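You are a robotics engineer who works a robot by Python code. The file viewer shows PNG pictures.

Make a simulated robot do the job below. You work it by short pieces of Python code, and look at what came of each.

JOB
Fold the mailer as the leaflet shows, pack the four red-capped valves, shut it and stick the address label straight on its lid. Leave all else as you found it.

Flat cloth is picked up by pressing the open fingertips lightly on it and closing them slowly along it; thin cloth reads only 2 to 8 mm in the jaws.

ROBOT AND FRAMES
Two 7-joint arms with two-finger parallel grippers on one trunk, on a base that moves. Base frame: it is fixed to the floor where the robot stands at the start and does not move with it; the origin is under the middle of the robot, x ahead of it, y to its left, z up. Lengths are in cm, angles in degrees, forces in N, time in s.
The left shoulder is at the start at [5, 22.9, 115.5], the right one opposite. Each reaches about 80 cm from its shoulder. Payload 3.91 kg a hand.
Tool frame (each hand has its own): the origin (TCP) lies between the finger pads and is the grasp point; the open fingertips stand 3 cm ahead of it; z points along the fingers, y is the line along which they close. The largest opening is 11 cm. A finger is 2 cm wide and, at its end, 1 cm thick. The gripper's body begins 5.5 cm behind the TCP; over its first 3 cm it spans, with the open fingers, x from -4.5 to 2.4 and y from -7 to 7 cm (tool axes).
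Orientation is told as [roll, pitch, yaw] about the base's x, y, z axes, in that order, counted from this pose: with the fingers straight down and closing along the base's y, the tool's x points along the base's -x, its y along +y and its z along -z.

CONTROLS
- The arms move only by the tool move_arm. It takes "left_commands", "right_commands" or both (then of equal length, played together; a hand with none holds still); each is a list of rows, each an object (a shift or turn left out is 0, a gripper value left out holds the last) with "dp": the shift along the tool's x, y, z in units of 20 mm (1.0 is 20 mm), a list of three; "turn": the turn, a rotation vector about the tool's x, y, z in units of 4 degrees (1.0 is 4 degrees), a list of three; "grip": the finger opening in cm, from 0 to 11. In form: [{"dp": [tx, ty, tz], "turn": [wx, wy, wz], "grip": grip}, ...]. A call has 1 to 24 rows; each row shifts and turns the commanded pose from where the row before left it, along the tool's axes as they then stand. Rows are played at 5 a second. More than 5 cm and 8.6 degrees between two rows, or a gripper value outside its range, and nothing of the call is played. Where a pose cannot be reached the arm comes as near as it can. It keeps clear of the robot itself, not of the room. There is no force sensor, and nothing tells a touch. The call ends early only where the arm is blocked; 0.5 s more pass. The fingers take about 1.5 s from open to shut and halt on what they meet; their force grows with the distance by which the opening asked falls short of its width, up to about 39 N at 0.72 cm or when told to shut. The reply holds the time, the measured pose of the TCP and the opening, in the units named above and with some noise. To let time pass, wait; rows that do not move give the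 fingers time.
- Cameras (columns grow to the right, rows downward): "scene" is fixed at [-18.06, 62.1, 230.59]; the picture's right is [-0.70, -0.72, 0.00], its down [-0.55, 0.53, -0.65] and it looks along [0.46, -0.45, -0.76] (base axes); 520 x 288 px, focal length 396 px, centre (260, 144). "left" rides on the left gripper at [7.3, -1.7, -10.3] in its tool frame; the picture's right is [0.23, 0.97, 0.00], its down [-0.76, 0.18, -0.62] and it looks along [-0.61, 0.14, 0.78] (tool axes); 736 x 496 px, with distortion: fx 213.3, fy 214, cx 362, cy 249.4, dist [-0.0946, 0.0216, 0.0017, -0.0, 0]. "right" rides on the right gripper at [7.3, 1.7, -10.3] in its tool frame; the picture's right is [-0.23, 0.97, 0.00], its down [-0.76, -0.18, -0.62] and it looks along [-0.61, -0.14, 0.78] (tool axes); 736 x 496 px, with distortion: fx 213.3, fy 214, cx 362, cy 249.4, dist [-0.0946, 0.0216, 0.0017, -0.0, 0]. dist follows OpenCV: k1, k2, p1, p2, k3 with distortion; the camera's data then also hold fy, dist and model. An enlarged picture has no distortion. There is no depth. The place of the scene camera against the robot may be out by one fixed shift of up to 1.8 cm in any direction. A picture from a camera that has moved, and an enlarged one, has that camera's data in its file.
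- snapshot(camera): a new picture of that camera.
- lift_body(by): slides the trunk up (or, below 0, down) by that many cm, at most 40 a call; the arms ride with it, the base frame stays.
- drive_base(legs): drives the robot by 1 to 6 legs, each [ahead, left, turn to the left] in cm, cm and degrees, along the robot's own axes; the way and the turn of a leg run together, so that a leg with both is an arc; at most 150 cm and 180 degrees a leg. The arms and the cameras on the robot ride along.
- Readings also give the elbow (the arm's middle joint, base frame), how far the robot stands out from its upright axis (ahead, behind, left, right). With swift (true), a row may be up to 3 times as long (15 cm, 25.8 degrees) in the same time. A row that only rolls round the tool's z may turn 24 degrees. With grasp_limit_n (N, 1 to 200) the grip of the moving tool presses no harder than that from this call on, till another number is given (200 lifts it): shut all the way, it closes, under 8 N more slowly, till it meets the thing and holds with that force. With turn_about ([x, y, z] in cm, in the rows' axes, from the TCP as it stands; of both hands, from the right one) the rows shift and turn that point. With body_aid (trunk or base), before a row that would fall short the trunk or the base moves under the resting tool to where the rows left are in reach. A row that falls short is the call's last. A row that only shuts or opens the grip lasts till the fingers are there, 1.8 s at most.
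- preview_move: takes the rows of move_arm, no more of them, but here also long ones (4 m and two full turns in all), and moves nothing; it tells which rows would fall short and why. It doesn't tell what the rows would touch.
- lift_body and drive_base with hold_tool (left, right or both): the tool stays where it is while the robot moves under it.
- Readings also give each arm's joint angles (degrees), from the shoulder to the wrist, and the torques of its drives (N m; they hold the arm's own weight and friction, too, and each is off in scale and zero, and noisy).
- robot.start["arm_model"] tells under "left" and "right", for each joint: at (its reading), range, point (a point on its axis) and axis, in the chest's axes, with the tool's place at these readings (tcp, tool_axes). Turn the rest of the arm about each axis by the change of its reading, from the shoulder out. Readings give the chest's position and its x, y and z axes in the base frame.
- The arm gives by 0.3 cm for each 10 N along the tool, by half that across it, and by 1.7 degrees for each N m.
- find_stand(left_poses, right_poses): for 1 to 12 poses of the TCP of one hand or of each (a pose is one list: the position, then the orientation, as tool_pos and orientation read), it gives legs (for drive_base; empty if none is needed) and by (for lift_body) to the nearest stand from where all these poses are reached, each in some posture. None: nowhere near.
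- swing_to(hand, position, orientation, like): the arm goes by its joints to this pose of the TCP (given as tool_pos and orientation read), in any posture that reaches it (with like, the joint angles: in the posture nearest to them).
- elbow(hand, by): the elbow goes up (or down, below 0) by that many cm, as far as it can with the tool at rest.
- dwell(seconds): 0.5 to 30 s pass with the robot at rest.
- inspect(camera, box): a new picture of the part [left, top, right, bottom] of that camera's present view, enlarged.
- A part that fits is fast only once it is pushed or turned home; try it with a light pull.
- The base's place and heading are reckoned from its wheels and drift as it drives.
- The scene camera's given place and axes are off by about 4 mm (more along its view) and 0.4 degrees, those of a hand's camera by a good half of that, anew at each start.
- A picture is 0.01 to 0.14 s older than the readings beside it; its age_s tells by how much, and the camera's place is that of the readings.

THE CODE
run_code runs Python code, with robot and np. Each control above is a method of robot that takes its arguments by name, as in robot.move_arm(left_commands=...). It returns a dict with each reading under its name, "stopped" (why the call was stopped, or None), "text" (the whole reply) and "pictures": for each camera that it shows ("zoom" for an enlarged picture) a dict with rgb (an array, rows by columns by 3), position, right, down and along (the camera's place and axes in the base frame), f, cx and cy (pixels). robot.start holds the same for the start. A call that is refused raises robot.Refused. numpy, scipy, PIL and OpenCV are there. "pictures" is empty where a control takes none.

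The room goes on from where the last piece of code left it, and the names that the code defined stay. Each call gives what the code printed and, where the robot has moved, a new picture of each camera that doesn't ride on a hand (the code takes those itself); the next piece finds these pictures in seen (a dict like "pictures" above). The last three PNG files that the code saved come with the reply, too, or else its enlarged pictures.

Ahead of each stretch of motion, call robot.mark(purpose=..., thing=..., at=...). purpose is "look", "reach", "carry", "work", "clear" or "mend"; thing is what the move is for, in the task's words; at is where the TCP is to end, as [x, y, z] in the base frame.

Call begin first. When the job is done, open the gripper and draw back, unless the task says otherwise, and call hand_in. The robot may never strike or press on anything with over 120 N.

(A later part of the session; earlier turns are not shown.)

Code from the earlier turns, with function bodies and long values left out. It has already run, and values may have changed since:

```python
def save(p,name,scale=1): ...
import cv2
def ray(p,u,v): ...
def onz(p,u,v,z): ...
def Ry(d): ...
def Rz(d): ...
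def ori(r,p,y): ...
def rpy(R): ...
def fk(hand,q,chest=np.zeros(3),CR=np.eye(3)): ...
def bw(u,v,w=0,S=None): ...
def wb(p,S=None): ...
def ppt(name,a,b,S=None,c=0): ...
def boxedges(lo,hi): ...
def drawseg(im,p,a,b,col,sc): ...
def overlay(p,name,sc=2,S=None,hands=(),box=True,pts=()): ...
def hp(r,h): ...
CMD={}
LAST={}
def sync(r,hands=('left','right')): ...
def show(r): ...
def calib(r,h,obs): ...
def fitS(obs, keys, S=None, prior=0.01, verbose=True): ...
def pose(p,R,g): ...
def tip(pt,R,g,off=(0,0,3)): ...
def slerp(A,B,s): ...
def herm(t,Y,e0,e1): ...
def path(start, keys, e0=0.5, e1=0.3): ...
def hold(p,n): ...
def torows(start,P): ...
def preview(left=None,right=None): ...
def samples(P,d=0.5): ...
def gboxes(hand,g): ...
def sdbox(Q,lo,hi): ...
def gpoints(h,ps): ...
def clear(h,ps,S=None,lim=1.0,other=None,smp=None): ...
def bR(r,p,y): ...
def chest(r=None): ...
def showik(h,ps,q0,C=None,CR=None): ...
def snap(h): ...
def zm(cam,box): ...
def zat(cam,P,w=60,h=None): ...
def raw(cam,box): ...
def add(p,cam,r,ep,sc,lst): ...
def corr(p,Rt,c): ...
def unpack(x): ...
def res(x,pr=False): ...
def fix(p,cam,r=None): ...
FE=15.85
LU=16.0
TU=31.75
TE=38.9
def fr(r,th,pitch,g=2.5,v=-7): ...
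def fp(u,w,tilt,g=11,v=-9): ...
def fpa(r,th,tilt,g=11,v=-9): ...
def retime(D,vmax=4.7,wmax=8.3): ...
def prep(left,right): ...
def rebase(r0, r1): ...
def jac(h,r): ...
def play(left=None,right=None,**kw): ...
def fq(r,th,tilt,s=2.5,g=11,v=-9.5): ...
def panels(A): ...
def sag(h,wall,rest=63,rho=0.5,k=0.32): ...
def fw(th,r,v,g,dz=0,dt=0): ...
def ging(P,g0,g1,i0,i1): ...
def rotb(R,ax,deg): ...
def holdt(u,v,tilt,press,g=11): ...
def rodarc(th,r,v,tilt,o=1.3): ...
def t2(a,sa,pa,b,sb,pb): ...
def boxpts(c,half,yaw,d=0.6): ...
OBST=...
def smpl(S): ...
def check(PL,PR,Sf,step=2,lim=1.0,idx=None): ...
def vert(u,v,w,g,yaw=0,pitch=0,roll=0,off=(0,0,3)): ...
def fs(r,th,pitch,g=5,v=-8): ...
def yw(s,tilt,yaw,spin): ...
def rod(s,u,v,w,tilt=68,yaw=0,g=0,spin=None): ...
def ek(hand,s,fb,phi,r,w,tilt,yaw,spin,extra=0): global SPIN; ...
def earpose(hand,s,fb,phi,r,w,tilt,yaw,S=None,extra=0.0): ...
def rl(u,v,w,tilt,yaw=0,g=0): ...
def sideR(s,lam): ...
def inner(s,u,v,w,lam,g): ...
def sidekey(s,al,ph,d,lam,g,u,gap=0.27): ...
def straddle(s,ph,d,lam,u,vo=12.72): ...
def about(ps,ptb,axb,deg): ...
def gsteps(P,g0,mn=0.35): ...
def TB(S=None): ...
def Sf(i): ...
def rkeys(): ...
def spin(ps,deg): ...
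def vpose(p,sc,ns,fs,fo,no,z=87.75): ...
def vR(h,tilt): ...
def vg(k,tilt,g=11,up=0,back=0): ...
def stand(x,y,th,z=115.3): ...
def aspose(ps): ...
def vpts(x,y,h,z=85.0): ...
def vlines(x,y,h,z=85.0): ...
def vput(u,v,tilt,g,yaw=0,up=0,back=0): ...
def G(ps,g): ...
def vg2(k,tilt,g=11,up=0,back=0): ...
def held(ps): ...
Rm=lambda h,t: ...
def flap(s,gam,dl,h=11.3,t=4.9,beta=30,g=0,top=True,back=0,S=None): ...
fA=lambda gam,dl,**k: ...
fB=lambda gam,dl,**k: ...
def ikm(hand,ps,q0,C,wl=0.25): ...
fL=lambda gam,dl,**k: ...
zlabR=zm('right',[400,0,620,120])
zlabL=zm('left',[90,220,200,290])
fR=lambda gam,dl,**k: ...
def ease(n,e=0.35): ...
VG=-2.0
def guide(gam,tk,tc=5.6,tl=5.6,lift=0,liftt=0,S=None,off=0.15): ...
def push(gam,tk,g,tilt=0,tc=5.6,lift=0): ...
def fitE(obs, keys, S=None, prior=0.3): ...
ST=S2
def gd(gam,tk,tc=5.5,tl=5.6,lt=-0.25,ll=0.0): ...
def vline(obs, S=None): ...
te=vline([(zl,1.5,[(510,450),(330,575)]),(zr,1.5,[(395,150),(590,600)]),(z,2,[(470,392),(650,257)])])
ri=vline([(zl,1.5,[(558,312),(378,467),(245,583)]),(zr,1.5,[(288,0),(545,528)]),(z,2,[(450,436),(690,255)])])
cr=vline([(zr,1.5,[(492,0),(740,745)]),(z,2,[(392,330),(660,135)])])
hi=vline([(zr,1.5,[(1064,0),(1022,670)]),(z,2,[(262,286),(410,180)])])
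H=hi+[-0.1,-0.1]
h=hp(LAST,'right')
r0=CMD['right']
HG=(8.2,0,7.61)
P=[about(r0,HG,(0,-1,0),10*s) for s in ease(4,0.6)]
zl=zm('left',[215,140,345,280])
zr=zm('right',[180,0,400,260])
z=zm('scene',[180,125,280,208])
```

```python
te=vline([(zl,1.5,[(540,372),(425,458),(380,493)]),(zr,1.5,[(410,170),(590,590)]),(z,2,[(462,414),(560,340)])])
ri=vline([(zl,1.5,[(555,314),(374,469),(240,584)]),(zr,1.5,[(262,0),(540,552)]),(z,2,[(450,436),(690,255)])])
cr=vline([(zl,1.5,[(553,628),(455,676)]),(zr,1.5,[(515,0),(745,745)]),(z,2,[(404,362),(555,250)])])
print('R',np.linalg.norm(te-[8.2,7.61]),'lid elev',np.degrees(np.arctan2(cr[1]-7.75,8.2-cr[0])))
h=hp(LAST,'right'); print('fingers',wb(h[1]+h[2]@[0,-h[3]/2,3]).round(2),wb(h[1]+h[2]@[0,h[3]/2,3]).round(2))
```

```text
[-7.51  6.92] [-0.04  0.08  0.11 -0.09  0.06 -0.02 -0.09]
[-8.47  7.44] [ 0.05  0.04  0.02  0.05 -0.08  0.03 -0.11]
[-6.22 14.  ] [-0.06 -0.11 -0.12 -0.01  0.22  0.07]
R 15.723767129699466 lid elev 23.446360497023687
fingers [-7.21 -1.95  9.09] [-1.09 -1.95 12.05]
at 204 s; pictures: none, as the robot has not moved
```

```python
def two(A,B,g=None):
    A=bw(A[0],VG,A[1]);B=bw(B[0],VG,B[1]); y=B-A; d=np.linalg.norm(y); y/=d; x=Rz(ST['yaw'])[:,1]; g=g or d
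    return tip(B,np.c_[x,y,np.cross(x,y)],g,off=(0,g/2,3))
k1=two((-7.7,9.2),(-1.4,11.3),6.76); k2=two((-10,8.9),(-1.65,10.55),8.5); k3=two((-11,7.6),(-2.0,9.05),9.1); k4=two((-11.2,6.05),(-2.2,7.45),9.1)
P=path(CMD['right'],[(k1,2),(k2,3),(k3,2),(k4,3)])
gs=[6.76,6.76,7.5,8.1,8.6,9.1,9.1,9.1,9.1,9.1]; P=[G(p,g) for p,g in zip(P,gs)]+[k4]
r=play(None,P); ST.update(lid=91,tuck=87,front=86.5)
h=hp(LAST,'right'); print('fingers',wb(h[1]+h[2]@[0,-h[3]/2,3]).round(2),wb(h[1]+h[2]@[0,h[3]/2,3]).round(2))
zl=zm('left',[215,140,345,280]); save(zl,'b.png',1.5)
pr=snap('right'); save(pr,'c.png',1.5)
z=zm('scene',[180,125,280,208]); save(z,'a.png',2)
```

```text
t 206.6 stopped None chest [15.5, -2.11, 123.72] base [15.57, -1.84, 0.1]
left [ 60.23  26.06 101.82] [0.2, -25.2, -55.4] gap 0.02 | err [-0.04  0.02  0.1 ] [-0.1 -0.3 -0.3] | q [87.2, 73.0, -95.5, 111.9, 93.8, -58.5, -18.7] elb [31.3, 49.86, 122.93]
right [59.27 -0.71 94.98] [9.2, 0.0, -90.9] gap 9.14 | err [ 0.    0.06 -0.01] [-0.  -0.4  0.1] | q [104.8, 3.2, -125.8, 94.6, -86.4, 54.4, -0.6] elb [50.45, -24.97, 130.59]
fingers [-11.19  -1.94   6.01] [-2.17 -1.93  7.47]
at 207 s; pictures: scene, b.png, c.png, a.png
```

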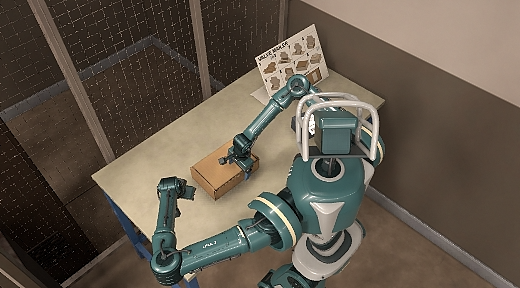

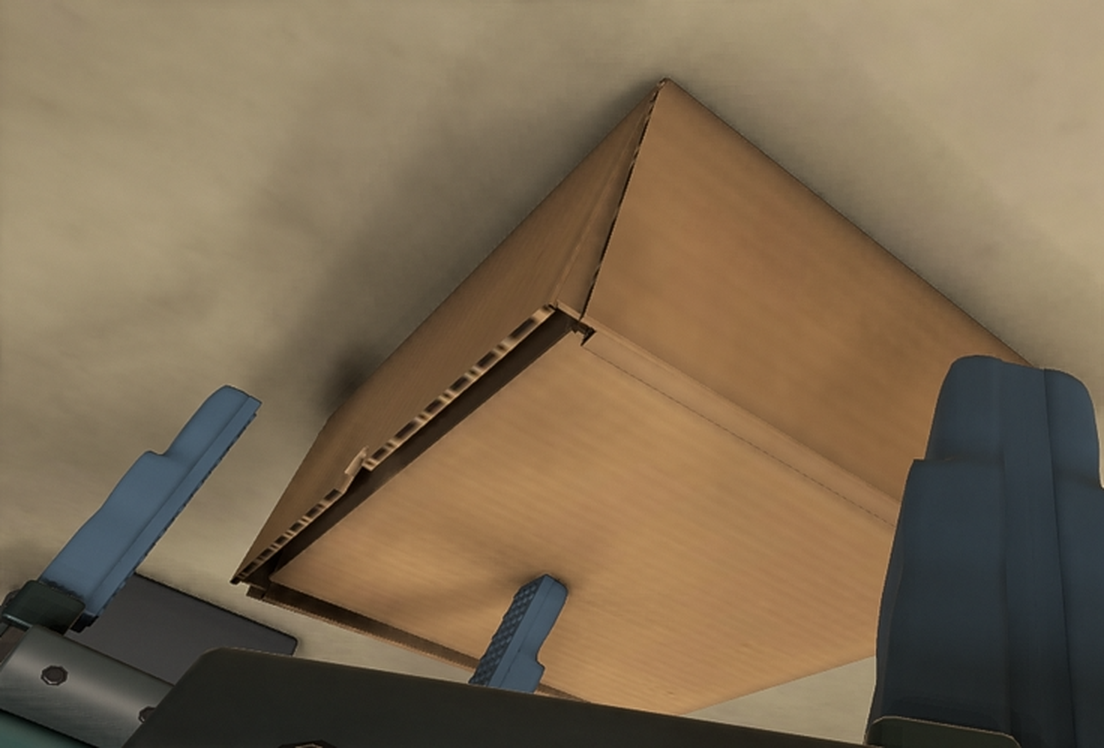

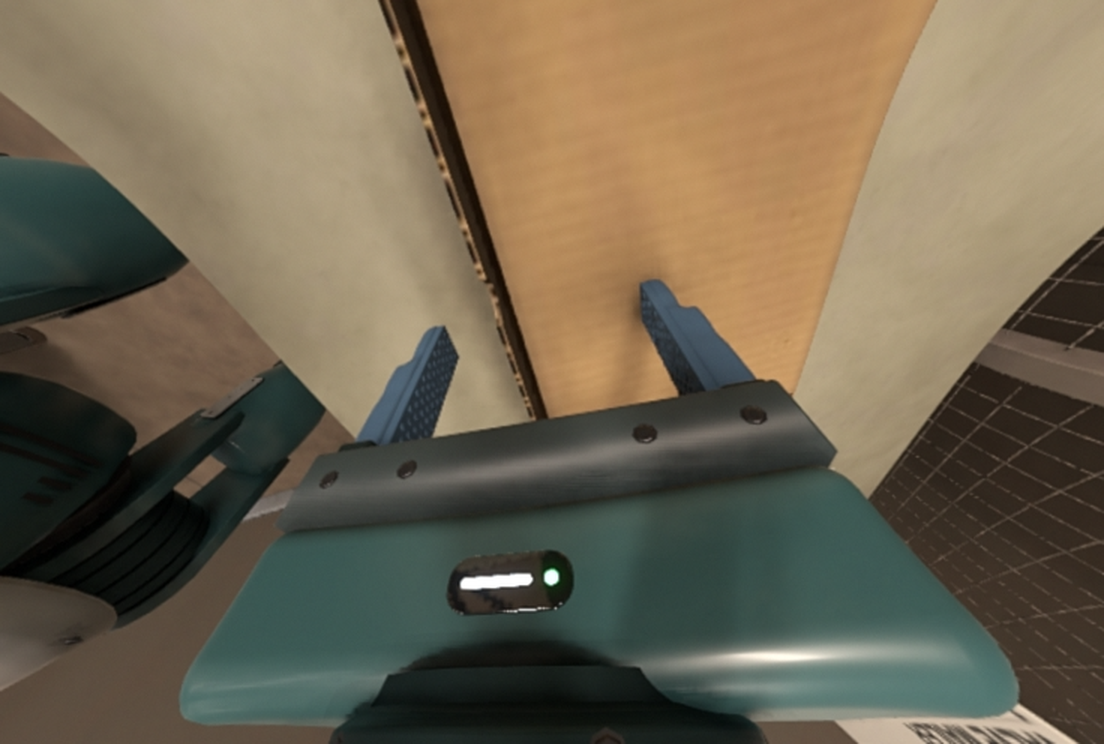

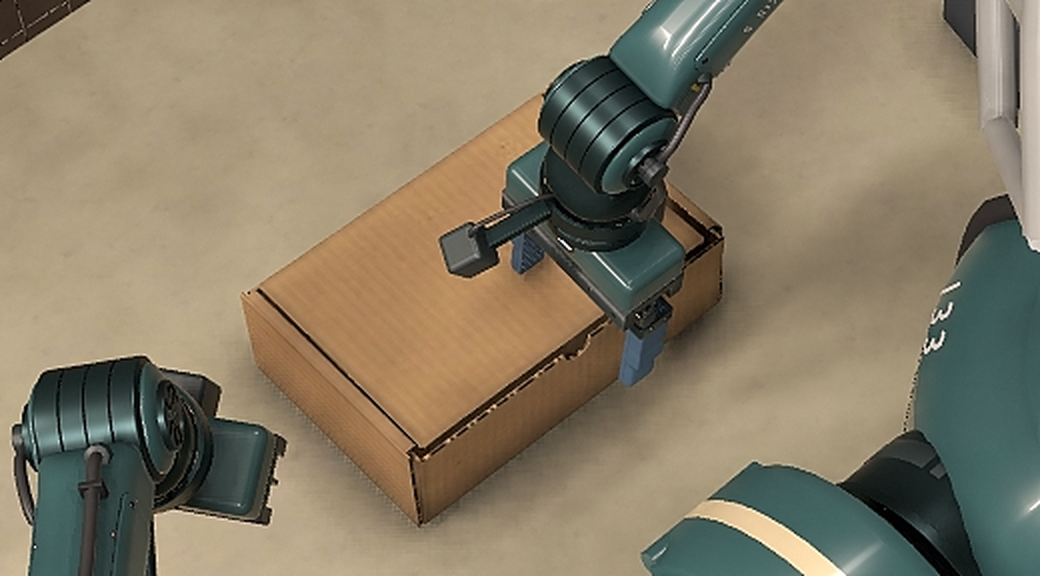

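```python
up=pose(CMD['right'][0]+[-0.3,-0.6,4.5],CMD['right'][1],9.1)
robot.mark(purpose='clear',thing="the shut lid",at=[float(x) for x in up[0]])
r=play(None,path(CMD['right'],[(up,4)],e0=0.3))
zl=zm('left',[215,140,345,280]); save(zl,'b.png',1.5)
pr=snap('right'); save(pr,'c.png',1.5)
z=zm('scene',[180,125,280,208]); save(z,'a.png',2)
```

```text
t 207.8 stopped None chest [15.52, -2.09, 123.76] base [15.57, -1.84, 0.1]
left [ 60.24  26.08 101.8 ] [0.1, -25.2, -55.4] gap 0.02 | err [-0.03  0.04  0.08] [-0.1 -0.2 -0.4] | q [87.1, 73.0, -95.5, 111.9, 93.8, -58.5, -18.7] elb [31.54, 49.82, 123.32]
right [58.87 -1.2  99.38] [8.8, 0.1, -90.8] gap 9.13 | err [-0.1   0.17 -0.11] [0.1 0.  0.2] | q [110.2, 6.0, -123.1, 98.0, -81.8, 57.3, -2.8] elb [49.94, -26.58, 133.42]
at 208 s; pictures: scene, b.png, c.png, a.png
```

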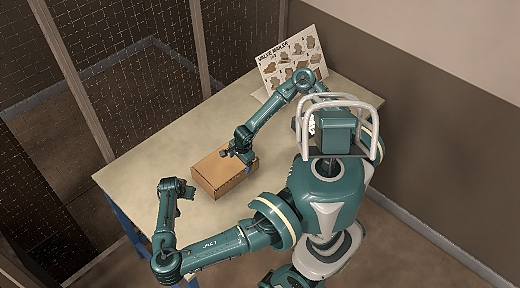

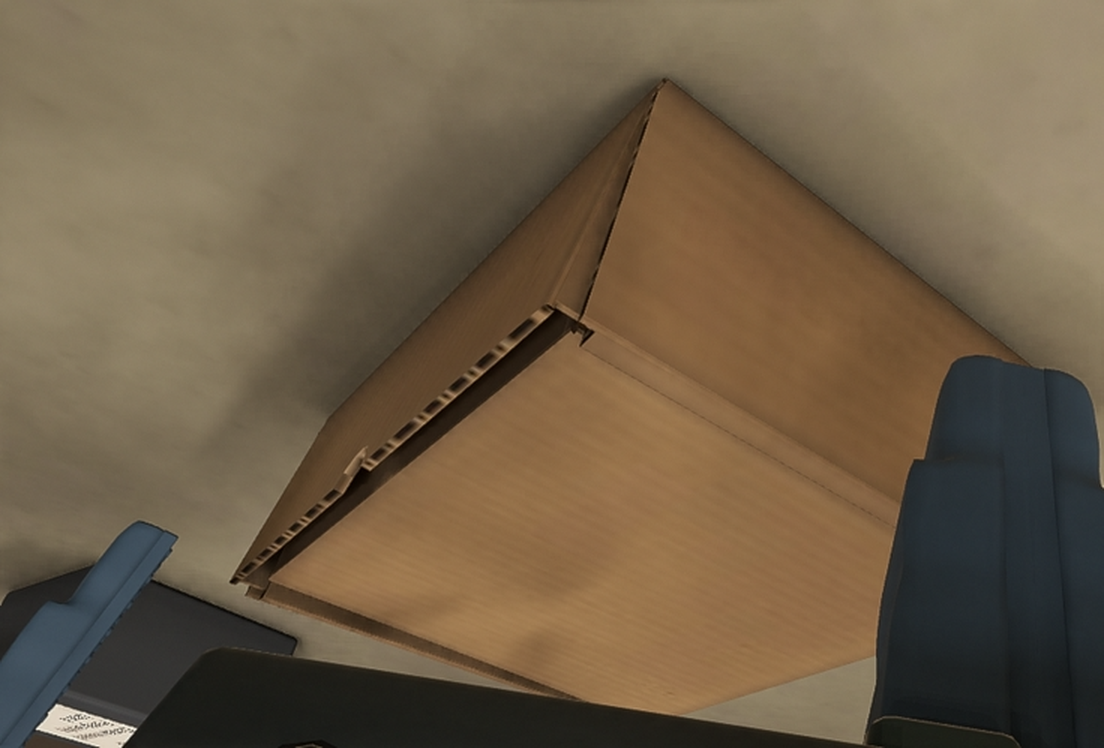

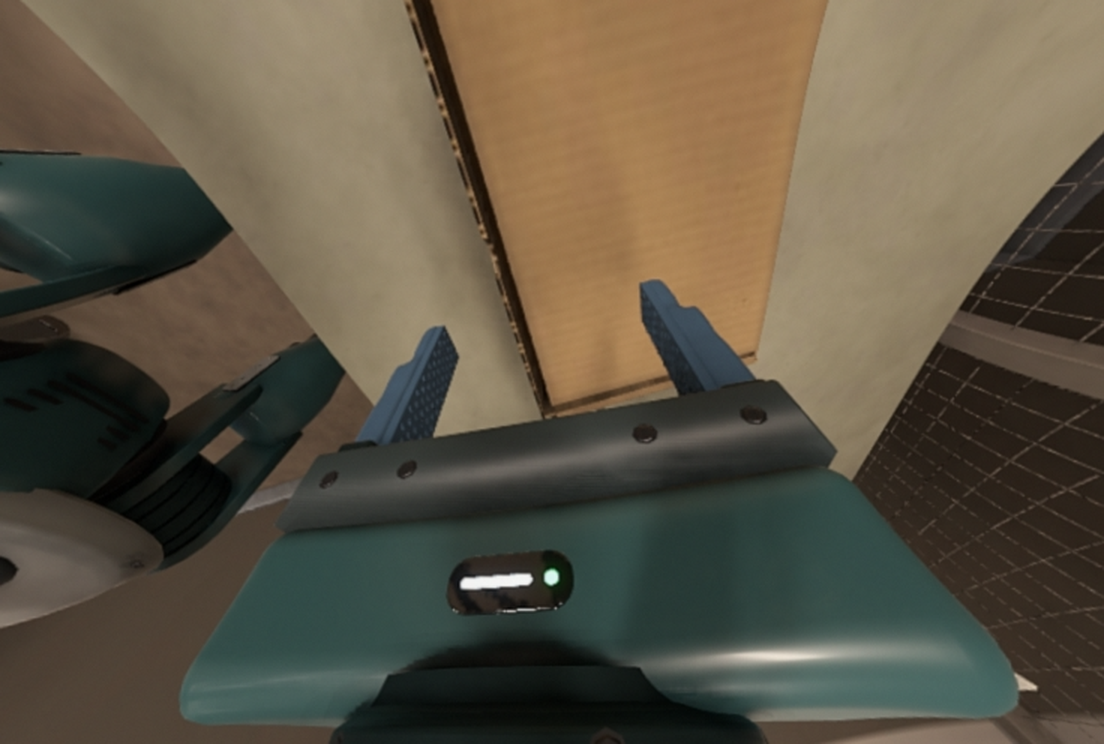

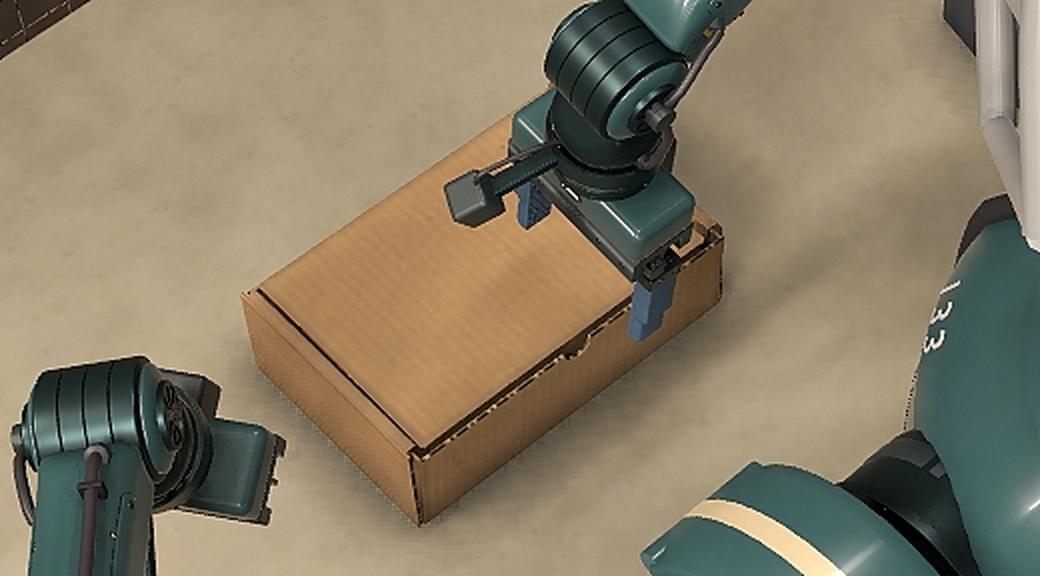

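```python
zf=zm('scene',[296,62,330,92]); save(zf,'a.png',2)
print(t2(zlabR,1.5,(398,563),zlabL,1.5,(348,300)), t2(zlabR,1.5,(871,357),zlabL,1.5,(160,330)))
print('bar', t2(zlabR,1.5,(313,435),zlabL,1.5,(478,341)))
for uv in ((348,300),(160,330),(721,524),(550,546)): print(onz(zlabL,uv[0]/1.5,uv[1]/1.5,92.9).round(2))
for uv in ((398,563),(871,357),(313,435),(973,128)): print(onz(zlabR,uv[0]/1.5,uv[1]/1.5,92.9).round(2))
```

```text
(array([ 51.18, -38.69,  92.32]), [0.1, 0.1]) (array([ 49.27, -46.09,  92.3 ]), [0.1, 0.1])
bar (array([ 53.86, -38.31,  91.87]), [0.12, 0.12])
[ 51.2 -37.3  92.9]
[ 49.32 -44.46  92.9 ]
[ 61.96 -39.92  92.9 ]
[ 60.13 -47.15  92.9 ]
[ 51.16 -38.45  92.9 ]
[ 49.3  -45.66  92.9 ]
[ 53.76 -37.9   92.9 ]
[ 51.3 -47.3  92.9]
at 208 s; pictures: a.png
```

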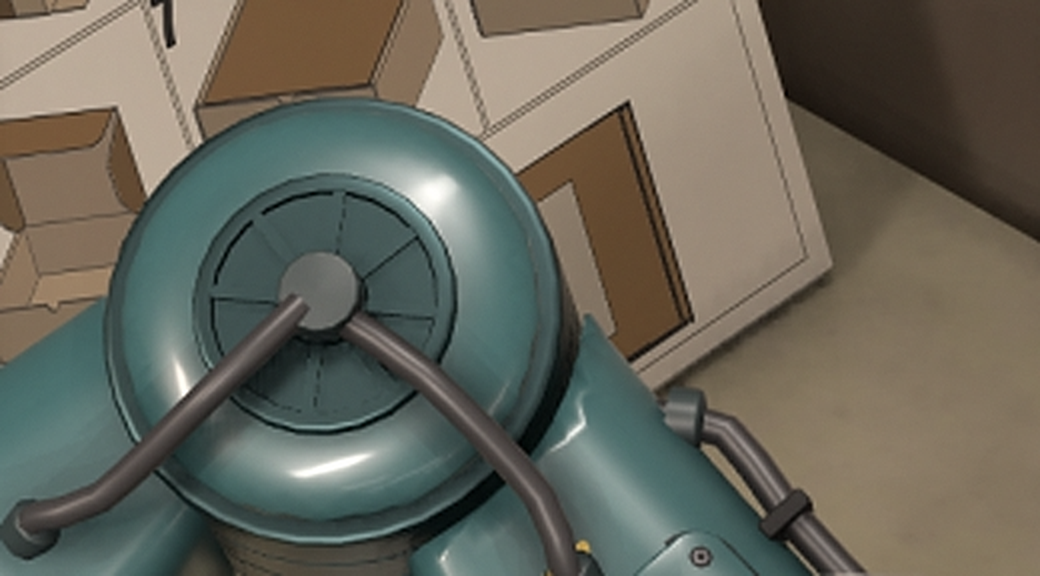

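```python
Hm=cv2.getPerspectiveTransform(np.float32([(748,421),(849,359),(874,443),(776,511)]),np.float32([(12.6,8.3),(-12.6,8.3),(-12.6,-8.3),(12.6,-8.3)]))
print(cv2.perspectiveTransform(np.float32([[(797,406),(826,388),(843,448),(814,467)]]),Hm).round(2))
LB=dict(c=np.array([50.25,-42.25,92.55]),h=-14.5)   # middle of the near edge
def hz(h,down=0): return Rz(h)@Ry(-(90-down))@ori(0,0,-90)
def lg(ins,g,up=0,down=0): return tip(LB['c']+Rz(LB['h'])@[ins,0,up],hz(LB['h'],down),g)
print(hz(0).round(2))
put=tip(bw(-3.6,0,8.9),hz(ST['yaw'],6),0)
seqR=[lg(-6,4,5,15),lg(-3,3),lg(1.8,3),lg(0,0,4),tip([52,-20,98],hz(-8,3),0),put]
def lp(u,v,w,yaw=-55,tilt=30,g=0): return tip(bw(u,v,w),Rz(yaw)@Ry(-tilt)@ori(0,0,0),g)
seqL=[lp(4.5,0,7.8),lp(-4,0,7.6)]
for bx,by,cz in ((5,-12,123.7),(5,-12,115),(8,-10,123.7),(2,-14,118),(8,-6,123.7),(10,-2,123.7),(5,-2,123.7)):
    C=stand(bx,by,0,cz)
    for q0 in ([60,30,-90,110,-80,-50,0],[60,30,-90,110,-80,50,0]):
        q=np.array(q0,float); out=[]; qs=[]
        for p in seqR:
            q,e,m=ikm('right',p,q,C); out.append((float(round(e,1)),int(m))); qs.append(q.round(0))
        print(bx,by,cz,out,qs[0],qs[2],qs[-1])
    q=np.array(LAST['left_joint angles']); print('   L',[(float(round(e,1)),int(m)) for q_,e,m in [ikm('left',p,q,C) for p in seqL]])
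```

```text
[[[ 1.82  5.91]
  [-5.53  5.88]
  [-5.3  -5.63]
  [ 2.15 -5.51]]]
[[-0.  0.  1.]
 [ 1.  0.  0.]
 [-0.  1. -0.]]
5 -12 123.7 [(0.0, 4), (0.0, 19), (0.0, 25), (0.0, 21), (0.0, 4), (0.0, 7)] [  65.   65. -123.  140.  -34.  -97. -154.] [  45.   57. -104.  112.  -51.  -88. -146.] [  63.  -15. -113.   59.  -13.  -82. -155.]
5 -12 123.7 [(8.5, 2), (13.5, 2), (13.1, 2), (12.3, 2), (1.6, 2), (2.9, 2)] [ 100.   28. -145.  140. -162.  113.   58.] [  89.   18. -145.  113. -162.  113.   62.] [  83.  -21. -136.   69. -162.   82.   42.]
   L [(0.0, 49), (0.0, 51)]
5 -12 115 [(12.2, 2), (14.7, 2), (15.6, 2), (13.6, 2), (0.0, 2), (0.0, 2)] [ 133.  119. -145.  142. -162.   42.  -33.] [ 135.  144. -145.  142. -162.   25.  -57.] [  92.  -21. -130.   73. -160.   86.   38.]
5 -12 115 [(7.7, 2), (11.4, 2), (11.1, 2), (10.0, 2), (0.0, 2), (0.0, 2)] [ 109.   31. -145.  142. -162.  111.   54.] [ 104.   24. -145.  128. -162.  113.   57.] [  92.  -21. -130.   73. -160.   86.   38.]
   L [(0.0, 51), (0.0, 54)]
8 -10 123.7 [(0.3, 2), (0.0, 20), (0.0, 26), (0.0, 18), (0.0, 3), (0.0, 12)] [  58.   72. -122.  142.  -42.  -94. -153.] [  38.   63. -101.  115.  -55.  -88. -145.] [  64.  -11. -115.   71.  -13.  -90. -155.]
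8 -10 123.7 [(0.3, 2), (0.0, 18), (0.0, 16), (0.0, 11), (3.0, 2), (4.4, 2)] [ -37.  -21.   16.  142. -161.   28. -116.] [ -25.   -6.   12.  115. -138.   -1. -132.] [  19.  -21.  -48.   57.  -93.  -53. -170.]
   L [(0.0, 52), (0.0, 50)]
2 -14 118 [(1.1, 2), (0.0, 16), (0.0, 22), (0.0, 16), (0.0, 2), (0.0, 3)] [  81.   60. -125.  142.  -19.  -99. -156.] [  65.   55. -116.  118.  -39.  -92. -149.] [  74.  -19. -115.   56.   -1.  -79. -156.]
2 -14 118 [(5.4, 2), (10.4, 2), (10.5, 2), (9.4, 2), (0.0, 2), (2.2, 2)] [ 109.   29. -145.  142. -162.  110.   55.] [  98.   19. -145.  119. -162.  112.   59.] [  87.  -21. -130.   65. -162.   78.   35.]
   L [(0.0, 42), (0.0, 54)]
8 -6 123.7 [(0.0, 2), (0.0, 22), (0.0, 29), (0.0, 20), (0.0, 7), (0.0, 19)] [  54.   83. -117.  141.  -45.  -83. -151.] [  44.   68. -107.  114.  -56.  -85. -139.] [  67.   -4. -116.   79.  -13.  -92. -153.]
8 -6 123.7 [(8.9, 2), (15.1, 2), (15.8, 2), (13.1, 2), (5.3, 2), (0.0, 2)] [ 123.  145. -145.  142. -162.   27.  -55.] [ 128.  145. -145.  130. -160.   11.  -61.] [  86.  -20. -144.   79. -162.   91.   53.]
   L [(0.0, 47), (0.0, 50)]
10 -2 123.7 [(0.0, 4), (0.0, 25), (0.0, 30), (0.0, 21), (0.0, 8), (0.0, 19)] [  40.   93. -106.  140.  -51.  -75. -144.] [  39.   74. -104.  113.  -60.  -82. -133.] [  67.    3. -118.   90.  -16.  -96. -152.]
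10 -2 123.7 [(6.8, 2), (12.6, 2), (13.1, 2), (10.5, 2), (21.7, 2), (0.6, 2)] [ 123.  145. -145.  139. -162.   25.  -55.] [ 128.  145. -145.  126. -162.    6.  -59.] [  89.  -16. -145.   90. -162.   96.   57.]
   L [(0.0, 45), (0.0, 48)]
5 -2 123.7 [(0.0, 8), (0.0, 30), (0.0, 36), (0.0, 26), (0.0, 14), (0.0, 22)] [  48.   89. -104.  135.  -42.  -71. -148.] [  45.   70. -104.  107.  -55.  -77. -134.] [  70.    2. -119.   81.  -13.  -87. -150.]
5 -2 123.7 [(7.2, 2), (13.8, 2), (15.0, 2), (12.2, 2), (6.6, 2), (1.2, 2)] [ 128.  145. -145.  139. -162.   29.  -56.] [ 136.  145. -145.  123. -132.   12.  -89.] [  89.  -15. -145.   81. -162.   87.   54.]
   L [(0.0, 36), (0.0, 50)]
at 208 s; pictures: none, as the robot has not moved
```

```python
C=stand(7,-2,0,123.7); qn=np.array(LAST['right_joint angles'])
def hz(h,down=0,side=-90): return Rz(h)@Ry(-(90-down))@ori(0,0,side)
for side in (-90,90):
    pre=tip(LB['c']+Rz(LB['h'])@[-4.5,0,6],hz(LB['h'],8,side),4)
    q1,e,m=ikm('right',pre,np.array([48,85,-104,125,-45,-75,-145 if side<0 else 35.]),C); print(side,q1.round(0),e,m)
    for s in np.linspace(0,1,9):
        p,R,P,_=fk('right',qn+(q1-qn)*s,*C); print('  ',p.round(0),R[:,2].round(1),'elb',P[3].round(0),clear('right',pose(p,R,5),smp=smpl(ST),lim=6))
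```

```text
-90 [  46.   88. -106.  134.  -51.  -77. -143.] 0.003463351111261037 10.370678337661104
   [50. -1. 99.] [ 0.2 -0.  -1. ] elb [ 41. -26. 133.] front[f+:5.4]
   [48.  1. 97.] [-0.   0.4 -0.9] elb [ 42. -32. 129.] 
   [46.  1. 97.] [-0.   0.7 -0.8] elb [ 41. -37. 125.] 
   [47.  0. 98.] [ 0.1  0.8 -0.5] elb [ 38. -42. 121.] 
   [49. -4. 99.] [ 0.3  0.9 -0.3] elb [ 34. -46. 118.] 
   [ 50. -11.  99.] [ 0.6  0.8 -0.2] elb [ 29. -50. 117.] 
   [ 50. -20.  98.] [ 0.9  0.5 -0.2] elb [ 24. -53. 117.] 
   [ 48. -30.  98.] [ 1.   0.1 -0.2] elb [ 19. -55. 118.] 
   [ 43. -40.  99.] [ 1.  -0.2 -0.1] elb [ 14. -56. 121.] 
90 [  46.   88. -106.  134.  -51.  -77.   37.] 0.0034636754649489013 10.369198002879415
   [50. -1. 99.] [ 0.2 -0.  -1. ] elb [ 41. -26. 133.] front[f+:5.4]
   [48.  1. 97.] [-0.   0.4 -0.9] elb [ 42. -32. 129.] 
   [46.  1. 97.] [-0.   0.7 -0.8] elb [ 41. -37. 125.] 
   [47.  0. 98.] [ 0.1  0.8 -0.5] elb [ 38. -42. 121.] 
   [49. -4. 99.] [ 0.3  0.9 -0.3] elb [ 34. -46. 118.] 
   [ 50. -11.  99.] [ 0.6  0.8 -0.2] elb [ 29. -50. 117.] front[f+:5.1] feR[f+:5.1] sideR[f+:5.3] inR[f+:5.7]
   [ 50. -20.  98.] [ 0.9  0.5 -0.2] elb [ 24. -53. 117.] 
   [ 48. -30.  98.] [ 1.   0.1 -0.2] elb [ 19. -55. 118.] disp[f+:6.0]
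   [ 43. -40.  99.] [ 1.  -0.2 -0.1] elb [ 14. -56. 121.]
at 208 s; pictures: none, as the robot has not moved
```

```python
SIDE=90
def lg(ins,g,up=0,down=0,lat=0): return tip(LB['c']+Rz(LB['h'])@[ins,lat,up],hz(LB['h'],down,SIDE),g)
robot.mark(purpose='reach',thing='the address label',at=[float(x) for x in lg(1.8,3)[0]])
r=robot.drive_base(legs=[[-8.6,0,0]]); show(r); sync(r)
pre=lg(-4.5,4,5.5,6); q1,e,m=ikm('right',pre,np.array([46,88,-106,134,-51,-77,37.]),chest()); print(q1.round(0),e,m, rpy(pre[1]))
r=robot.swing_to(hand='right',position=[float(x) for x in pre[0]],orientation=[float(x) for x in rpy(pre[1])],like=[float(x) for x in q1]); CMD['right']=[pre[0],pre[1],CMD['right'][2]]; show(r); print(r['text'][:100])
zf=zm('scene',[296,58,330,88]); save(zf,'a.png',2)
pr=snap('right'); save(pr,'b.png',1.5)
zd=zm('scene',[296,108,336,142]); save(zd,'c.png',2)
```

```text
t 209.2 stopped None chest [6.92, -1.98, 123.75] base [6.93, -2.03, -0.1]
left [ 51.8   26.15 101.74] [0.2, -25.2, -55.3] gap 0.02 | err [-8.47  0.11  0.02] [-0.1 -0.3 -0.2] | q [87.1, 73.0, -95.5, 111.9, 93.8, -58.5, -18.7] elb [22.68, 50.06, 122.98]
right [50.5  -1.19 99.43] [8.8, 0.0, -90.7] gap 9.13 | err [-8.47  0.18 -0.06] [0.  0.  0.3] | q [110.2, 5.9, -123.1, 98.0, -81.8, 57.4, -2.8] elb [41.61, -26.55, 133.46]
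[  45.   86. -107.  131.  -54.  -79.   38.] 0.0029040125199325186 12.547936008515364 [-8.40000000e+01 -1.27222187e-14  7.55000000e+01]
t 212.8 stopped None chest [7.02, -1.98, 123.83] base [6.89, -2.03, -0.1]
left [ 51.8   26.15 101.7 ] [0.1, -25.2, -55.3] gap 0.02 | err [ 0.    0.   -0.04] [-0.1  0.1 -0. ] | q [87.6, 72.9, -96.2, 111.9, 93.8, -58.2, -18.7] elb [22.98, 50.0, 123.04]
right [ 42.9  -40.35  98.38] [-83.9, -0.2, 75.6] gap 9.13 | err [-0.1   0.03  0.02] [0.2 0.  0.1] | q [41.6, 86.0, -103.7, 131.4, -54.3, -78.6, 38.6] elb [14.39, -55.7, 120.48]
t: 212.8
left_tool_pos: [51.8, 26.15, 101.7]
left_orientation: [0.1, -25.2, -55.3]
left_finger_gap:
at 213 s; pictures: scene, a.png, b.png, c.png
```

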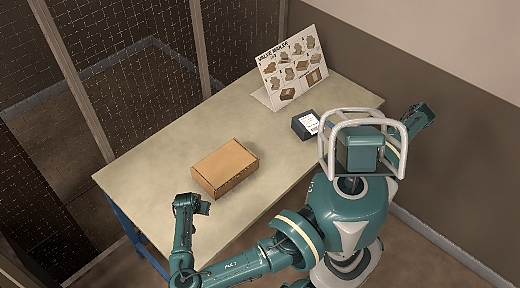

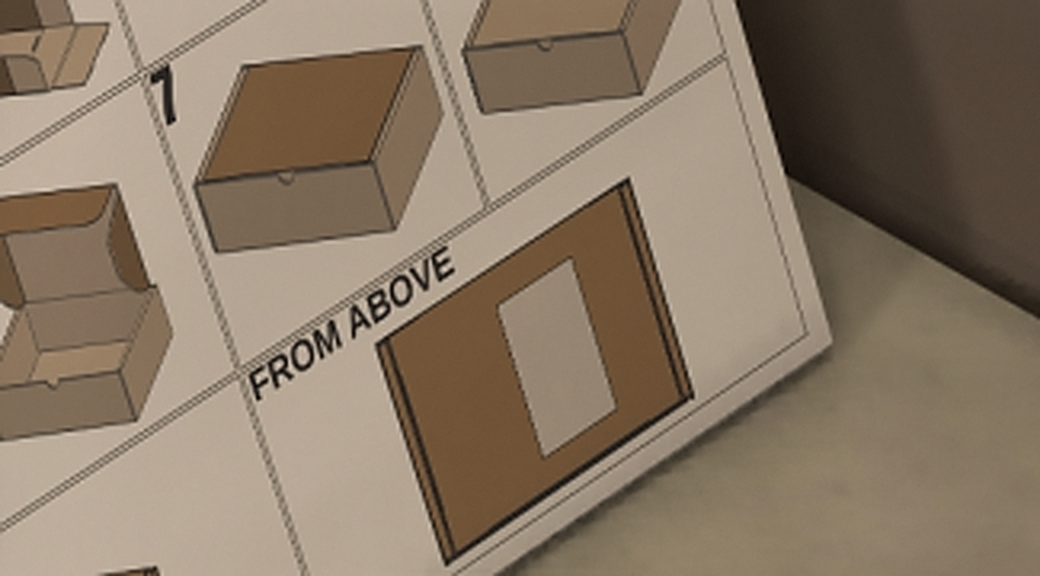

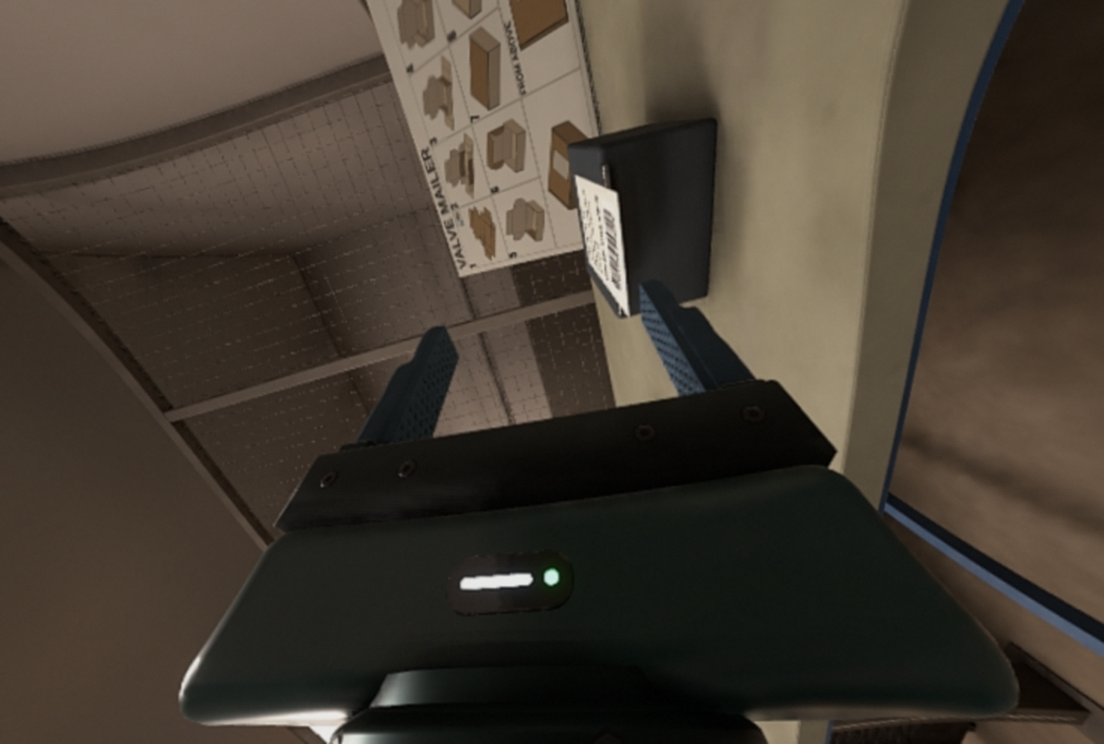

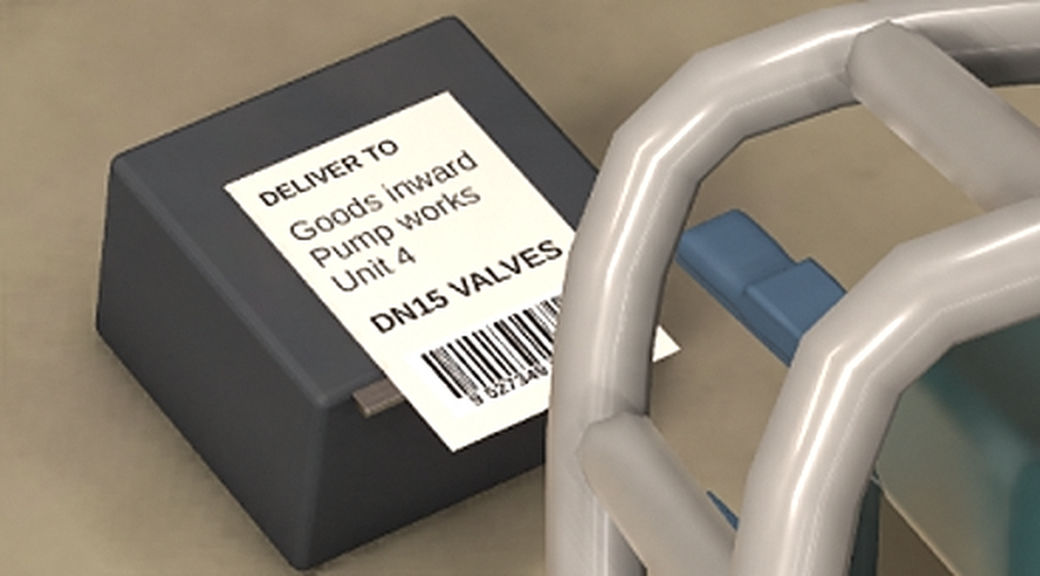

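```python
Hm=cv2.getPerspectiveTransform(np.float32([(376,344),(630,178),(694,398),(446,566)]),np.float32([(12.64,8.29),(-12.64,8.29),(-12.64,-8.29),(12.64,-8.29)]))
Lq=cv2.perspectiveTransform(np.float32([[(496,306),(571,256),(617,408),(543,459)]]),Hm)[0]; print(Lq.round(2),Lq.mean(0))
zr=zm('right',[360,95,450,225]); save(zr,'a.png',1.5)
z8=zm('scene',[296,40,330,70]); save(z8,'b.png',2)
zb_=zm('scene',[185,130,270,205]); overlay(zb_,'c.png',2)
```

```text
[[ 1.86  5.8 ]
 [-5.68  5.84]
 [-5.74 -5.61]
 [ 1.83 -5.68]] [-1.9328051   0.08713233]
at 213 s; pictures: a.png, b.png, c.png
```

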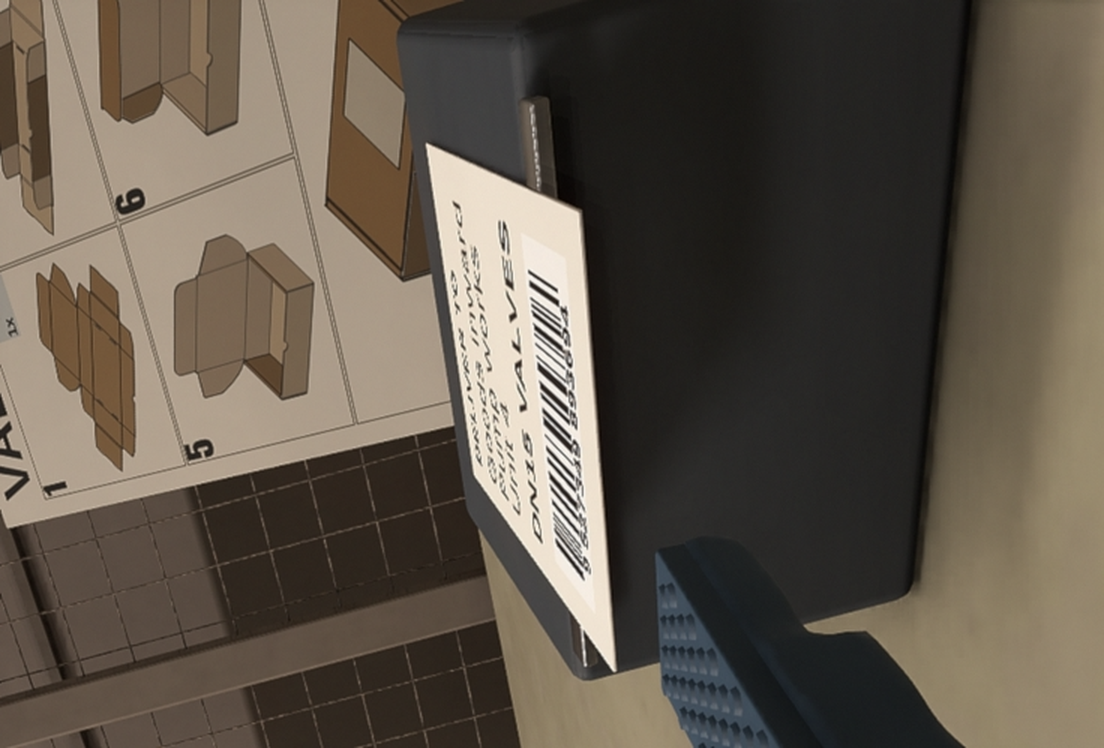

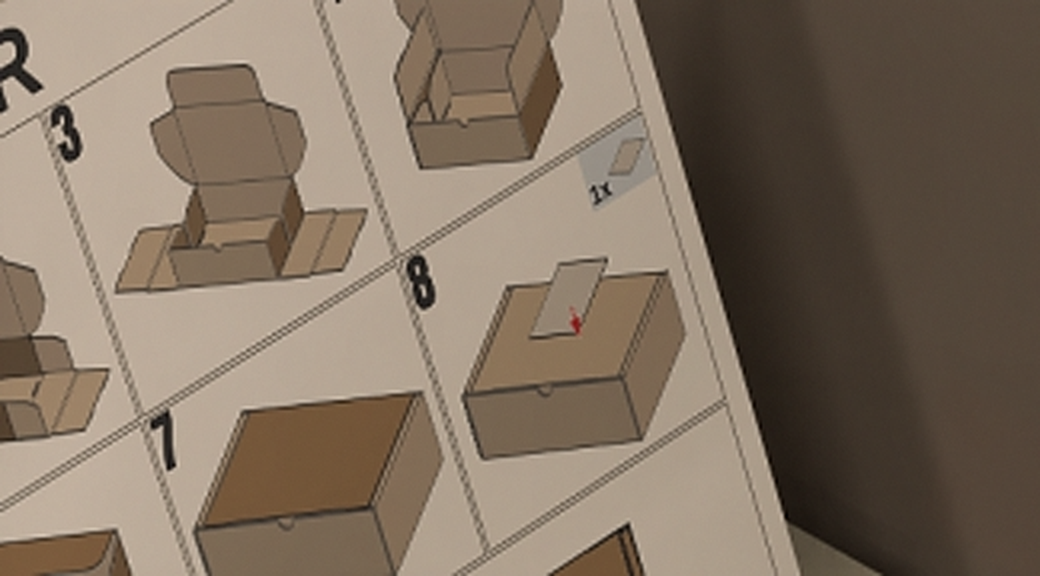

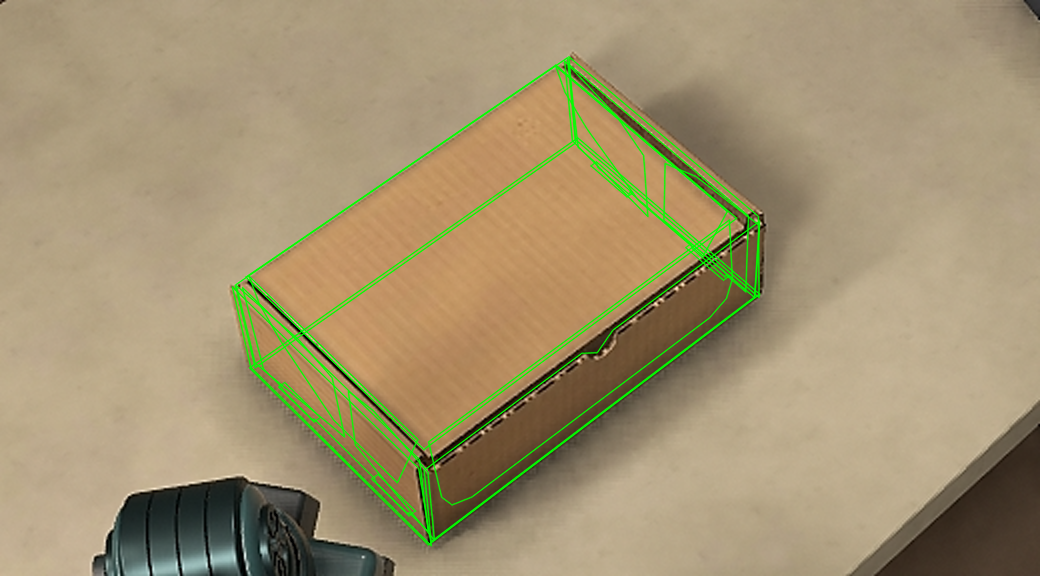

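```python
LC={}
for n,a_,b_,c_ in (('nl',(615,671),(454,451),(398,563)),('nr',(581,210),(680,350),(871,357)),('fr',(426,144),(447,92),None),('fl',(475,478),(224,186),None)):
    LC[n]=t2(zr,1.5,a_,zd,2,b_)[0]; print(n,t2(zr,1.5,a_,zd,2,b_), t2(zr,1.5,a_,zlabR,1.5,c_) if c_ else '')
print('bar right front', t2(zr,1.5,(545,100),zlabR,1.5,(973,128)), 'bar left', t2(zr,1.5,(588,662),zd,2,(368,412)))
d=LC['fl']+LC['fr']-LC['nl']-LC['nr']; print(np.linalg.norm(d)/2,np.degrees(np.arctan2(d[1],d[0])),d[2]/2, np.linalg.norm(LC['nl']-LC['nr']))
```

```text
nl (array([ 51.01, -38.63,  92.48]), [0.12, 0.12]) (array([ 51.12, -38.65,  92.53]), [0.04, 0.04])
nr (array([ 49.05, -45.82,  92.52]), [0.1, 0.1]) (array([ 49.22, -45.92,  92.55]), [0.01, 0.01])
fr (array([ 59.99, -48.68,  92.53]), [0.08, 0.08]) 
fl (array([ 61.96, -41.42,  92.49]), [0.06, 0.06]) 
bar right front (array([ 51.22, -47.68,  92.33]), [0.08, 0.08]) bar left (array([ 53.68, -38.16,  92.3 ]), [0.13, 0.13])
11.303705144774433 -14.472668923404694 0.009999999999990905 7.452469389403754
at 213 s; pictures: none, as the robot has not moved
```

```python
LB=dict(c=np.array([50.1,-42.27,92.53]),h=-14.5)
k1=lg(-2.2,3,0.3,1); k2=lg(1.8,3)
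P=path(CMD['right'],[(k1,4),(k2,3)])+[k2]
print([clear('right',p,smp={'disp':OBST['disp']},lim=1.2) for p in P])
r_=preview(None,P)
if 'every row' in r_['text']:
    r=play(None,P)
    zr=zm('right',[300,130,450,260]); save(zr,'a.png',1.5)
    zd2=zm('scene',[296,108,336,142]); save(zd2,'c.png',2)
```

```text
['', '', '', '', '', 'disp[f+:0.3 f-:1.1]', 'disp[f+:-0.3 f-:1.0] table:1.13', 'disp[f+:-0.3 f-:1.0] table:1.13']
preview(8): every row is in reach
t 214.6 stopped None chest [7.03, -2.06, 123.11] base [6.89, -2.03, -0.1]
left [ 51.81  26.15 101.69] [0.1, -25.2, -55.3] gap 0.02 | err [ 0.01  0.   -0.05] [-0.1  0.1 -0. ] | q [89.2, 73.1, -96.6, 112.1, 94.6, -59.1, -18.6] elb [22.45, 50.1, 122.43]
right [ 48.89 -41.83  92.55] [-89.9, -0.1, 75.6] gap 3.02 | err [-0.05  0.14  0.02] [0.1 0.1 0.1] | q [42.9, 73.2, -103.4, 111.4, -56.6, -78.6, 46.0] elb [18.99, -54.02, 114.89]
at 215 s; pictures: scene, a.png, c.png
```

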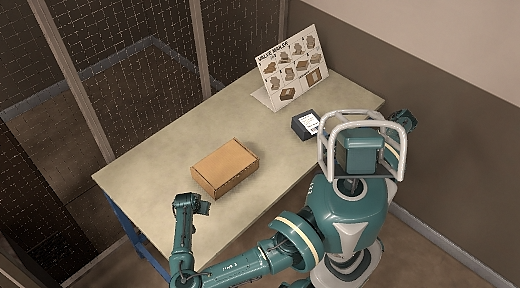

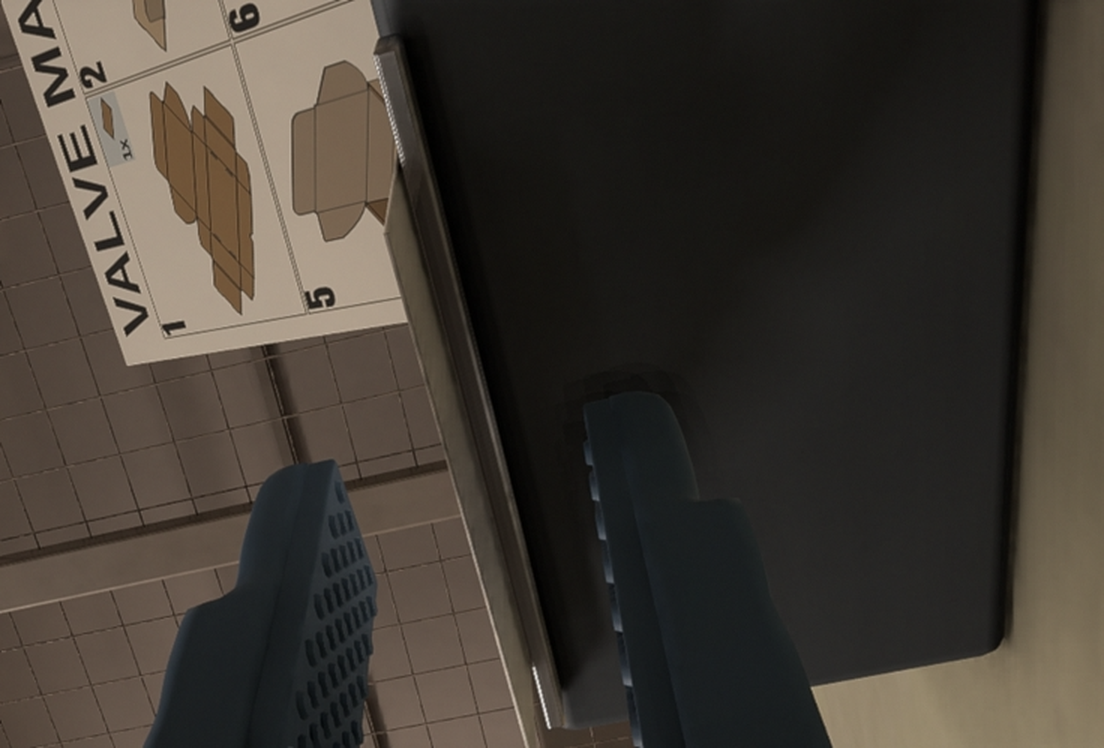

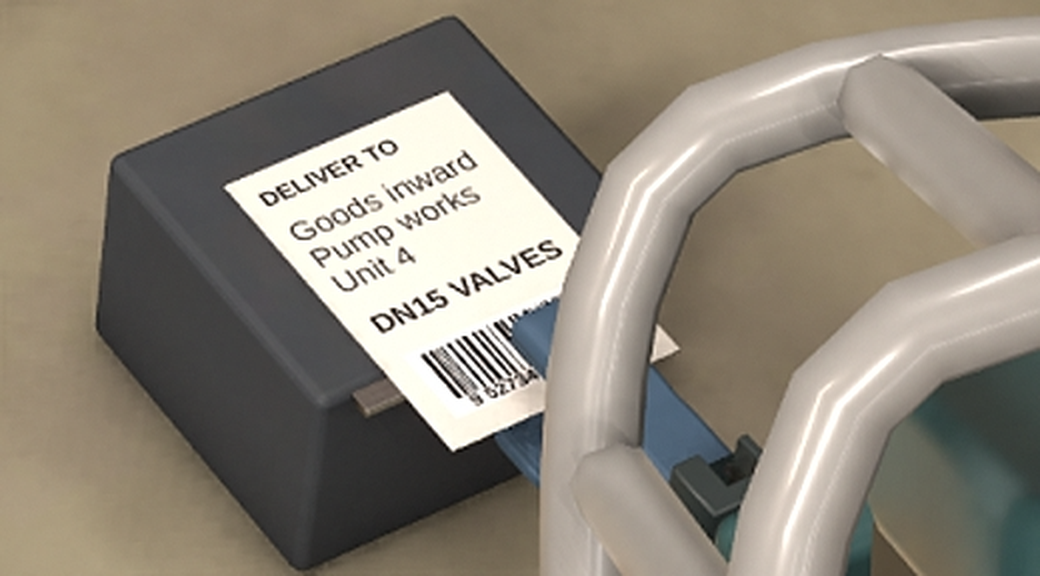

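```python
r=play(None,[G(k2,0)])
k3=lg(1.3,0,1.6,3)
robot.mark(purpose='work',thing='the address label, off its dispenser',at=[float(x) for x in k3[0]])
r=play(None,path(CMD['right'],[(k3,4)],e0=0.3))
zr=zm('right',[280,100,450,260]); save(zr,'a.png',1.5)
zd2=zm('scene',[296,108,336,142]); save(zd2,'c.png',2)
```

```text
t 215.4 stopped None chest [7.02, -2.07, 123.11] base [6.89, -2.03, -0.1]
left [ 51.8   26.15 101.7 ] [0.1, -25.2, -55.3] gap 0.02 | err [ 0.    0.   -0.04] [-0.1  0.1 -0. ] | q [89.2, 73.1, -96.6, 112.1, 94.6, -59.1, -18.6] elb [22.45, 50.1, 122.43]
right [ 48.87 -41.84  92.57] [-89.9, -0.1, 75.6] gap 0.02 | err [-0.07  0.13  0.04] [0.1 0.1 0.1] | q [42.9, 73.2, -103.4, 111.4, -56.6, -78.6, 46.0] elb [18.99, -54.02, 114.89]
t 216.5 stopped None chest [7.01, -2.06, 123.11] base [6.89, -2.03, -0.1]
left [ 51.8   26.16 101.7 ] [0.1, -25.2, -55.3] gap 0.02 | err [ 0.    0.01 -0.04] [-0.1  0.1 -0. ] | q [89.2, 73.1, -96.6, 112.1, 94.6, -59.1, -18.6] elb [22.45, 50.1, 122.43]
right [ 48.36 -41.83  94.38] [-87.1, 0.1, 75.6] gap 0.02 | err [-0.1   0.02  0.09] [-0.1 -0.1  0.1] | q [44.2, 77.2, -102.5, 117.0, -53.5, -75.8, 42.6] elb [18.03, -54.71, 116.29]
at 217 s; pictures: scene, a.png, c.png
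```

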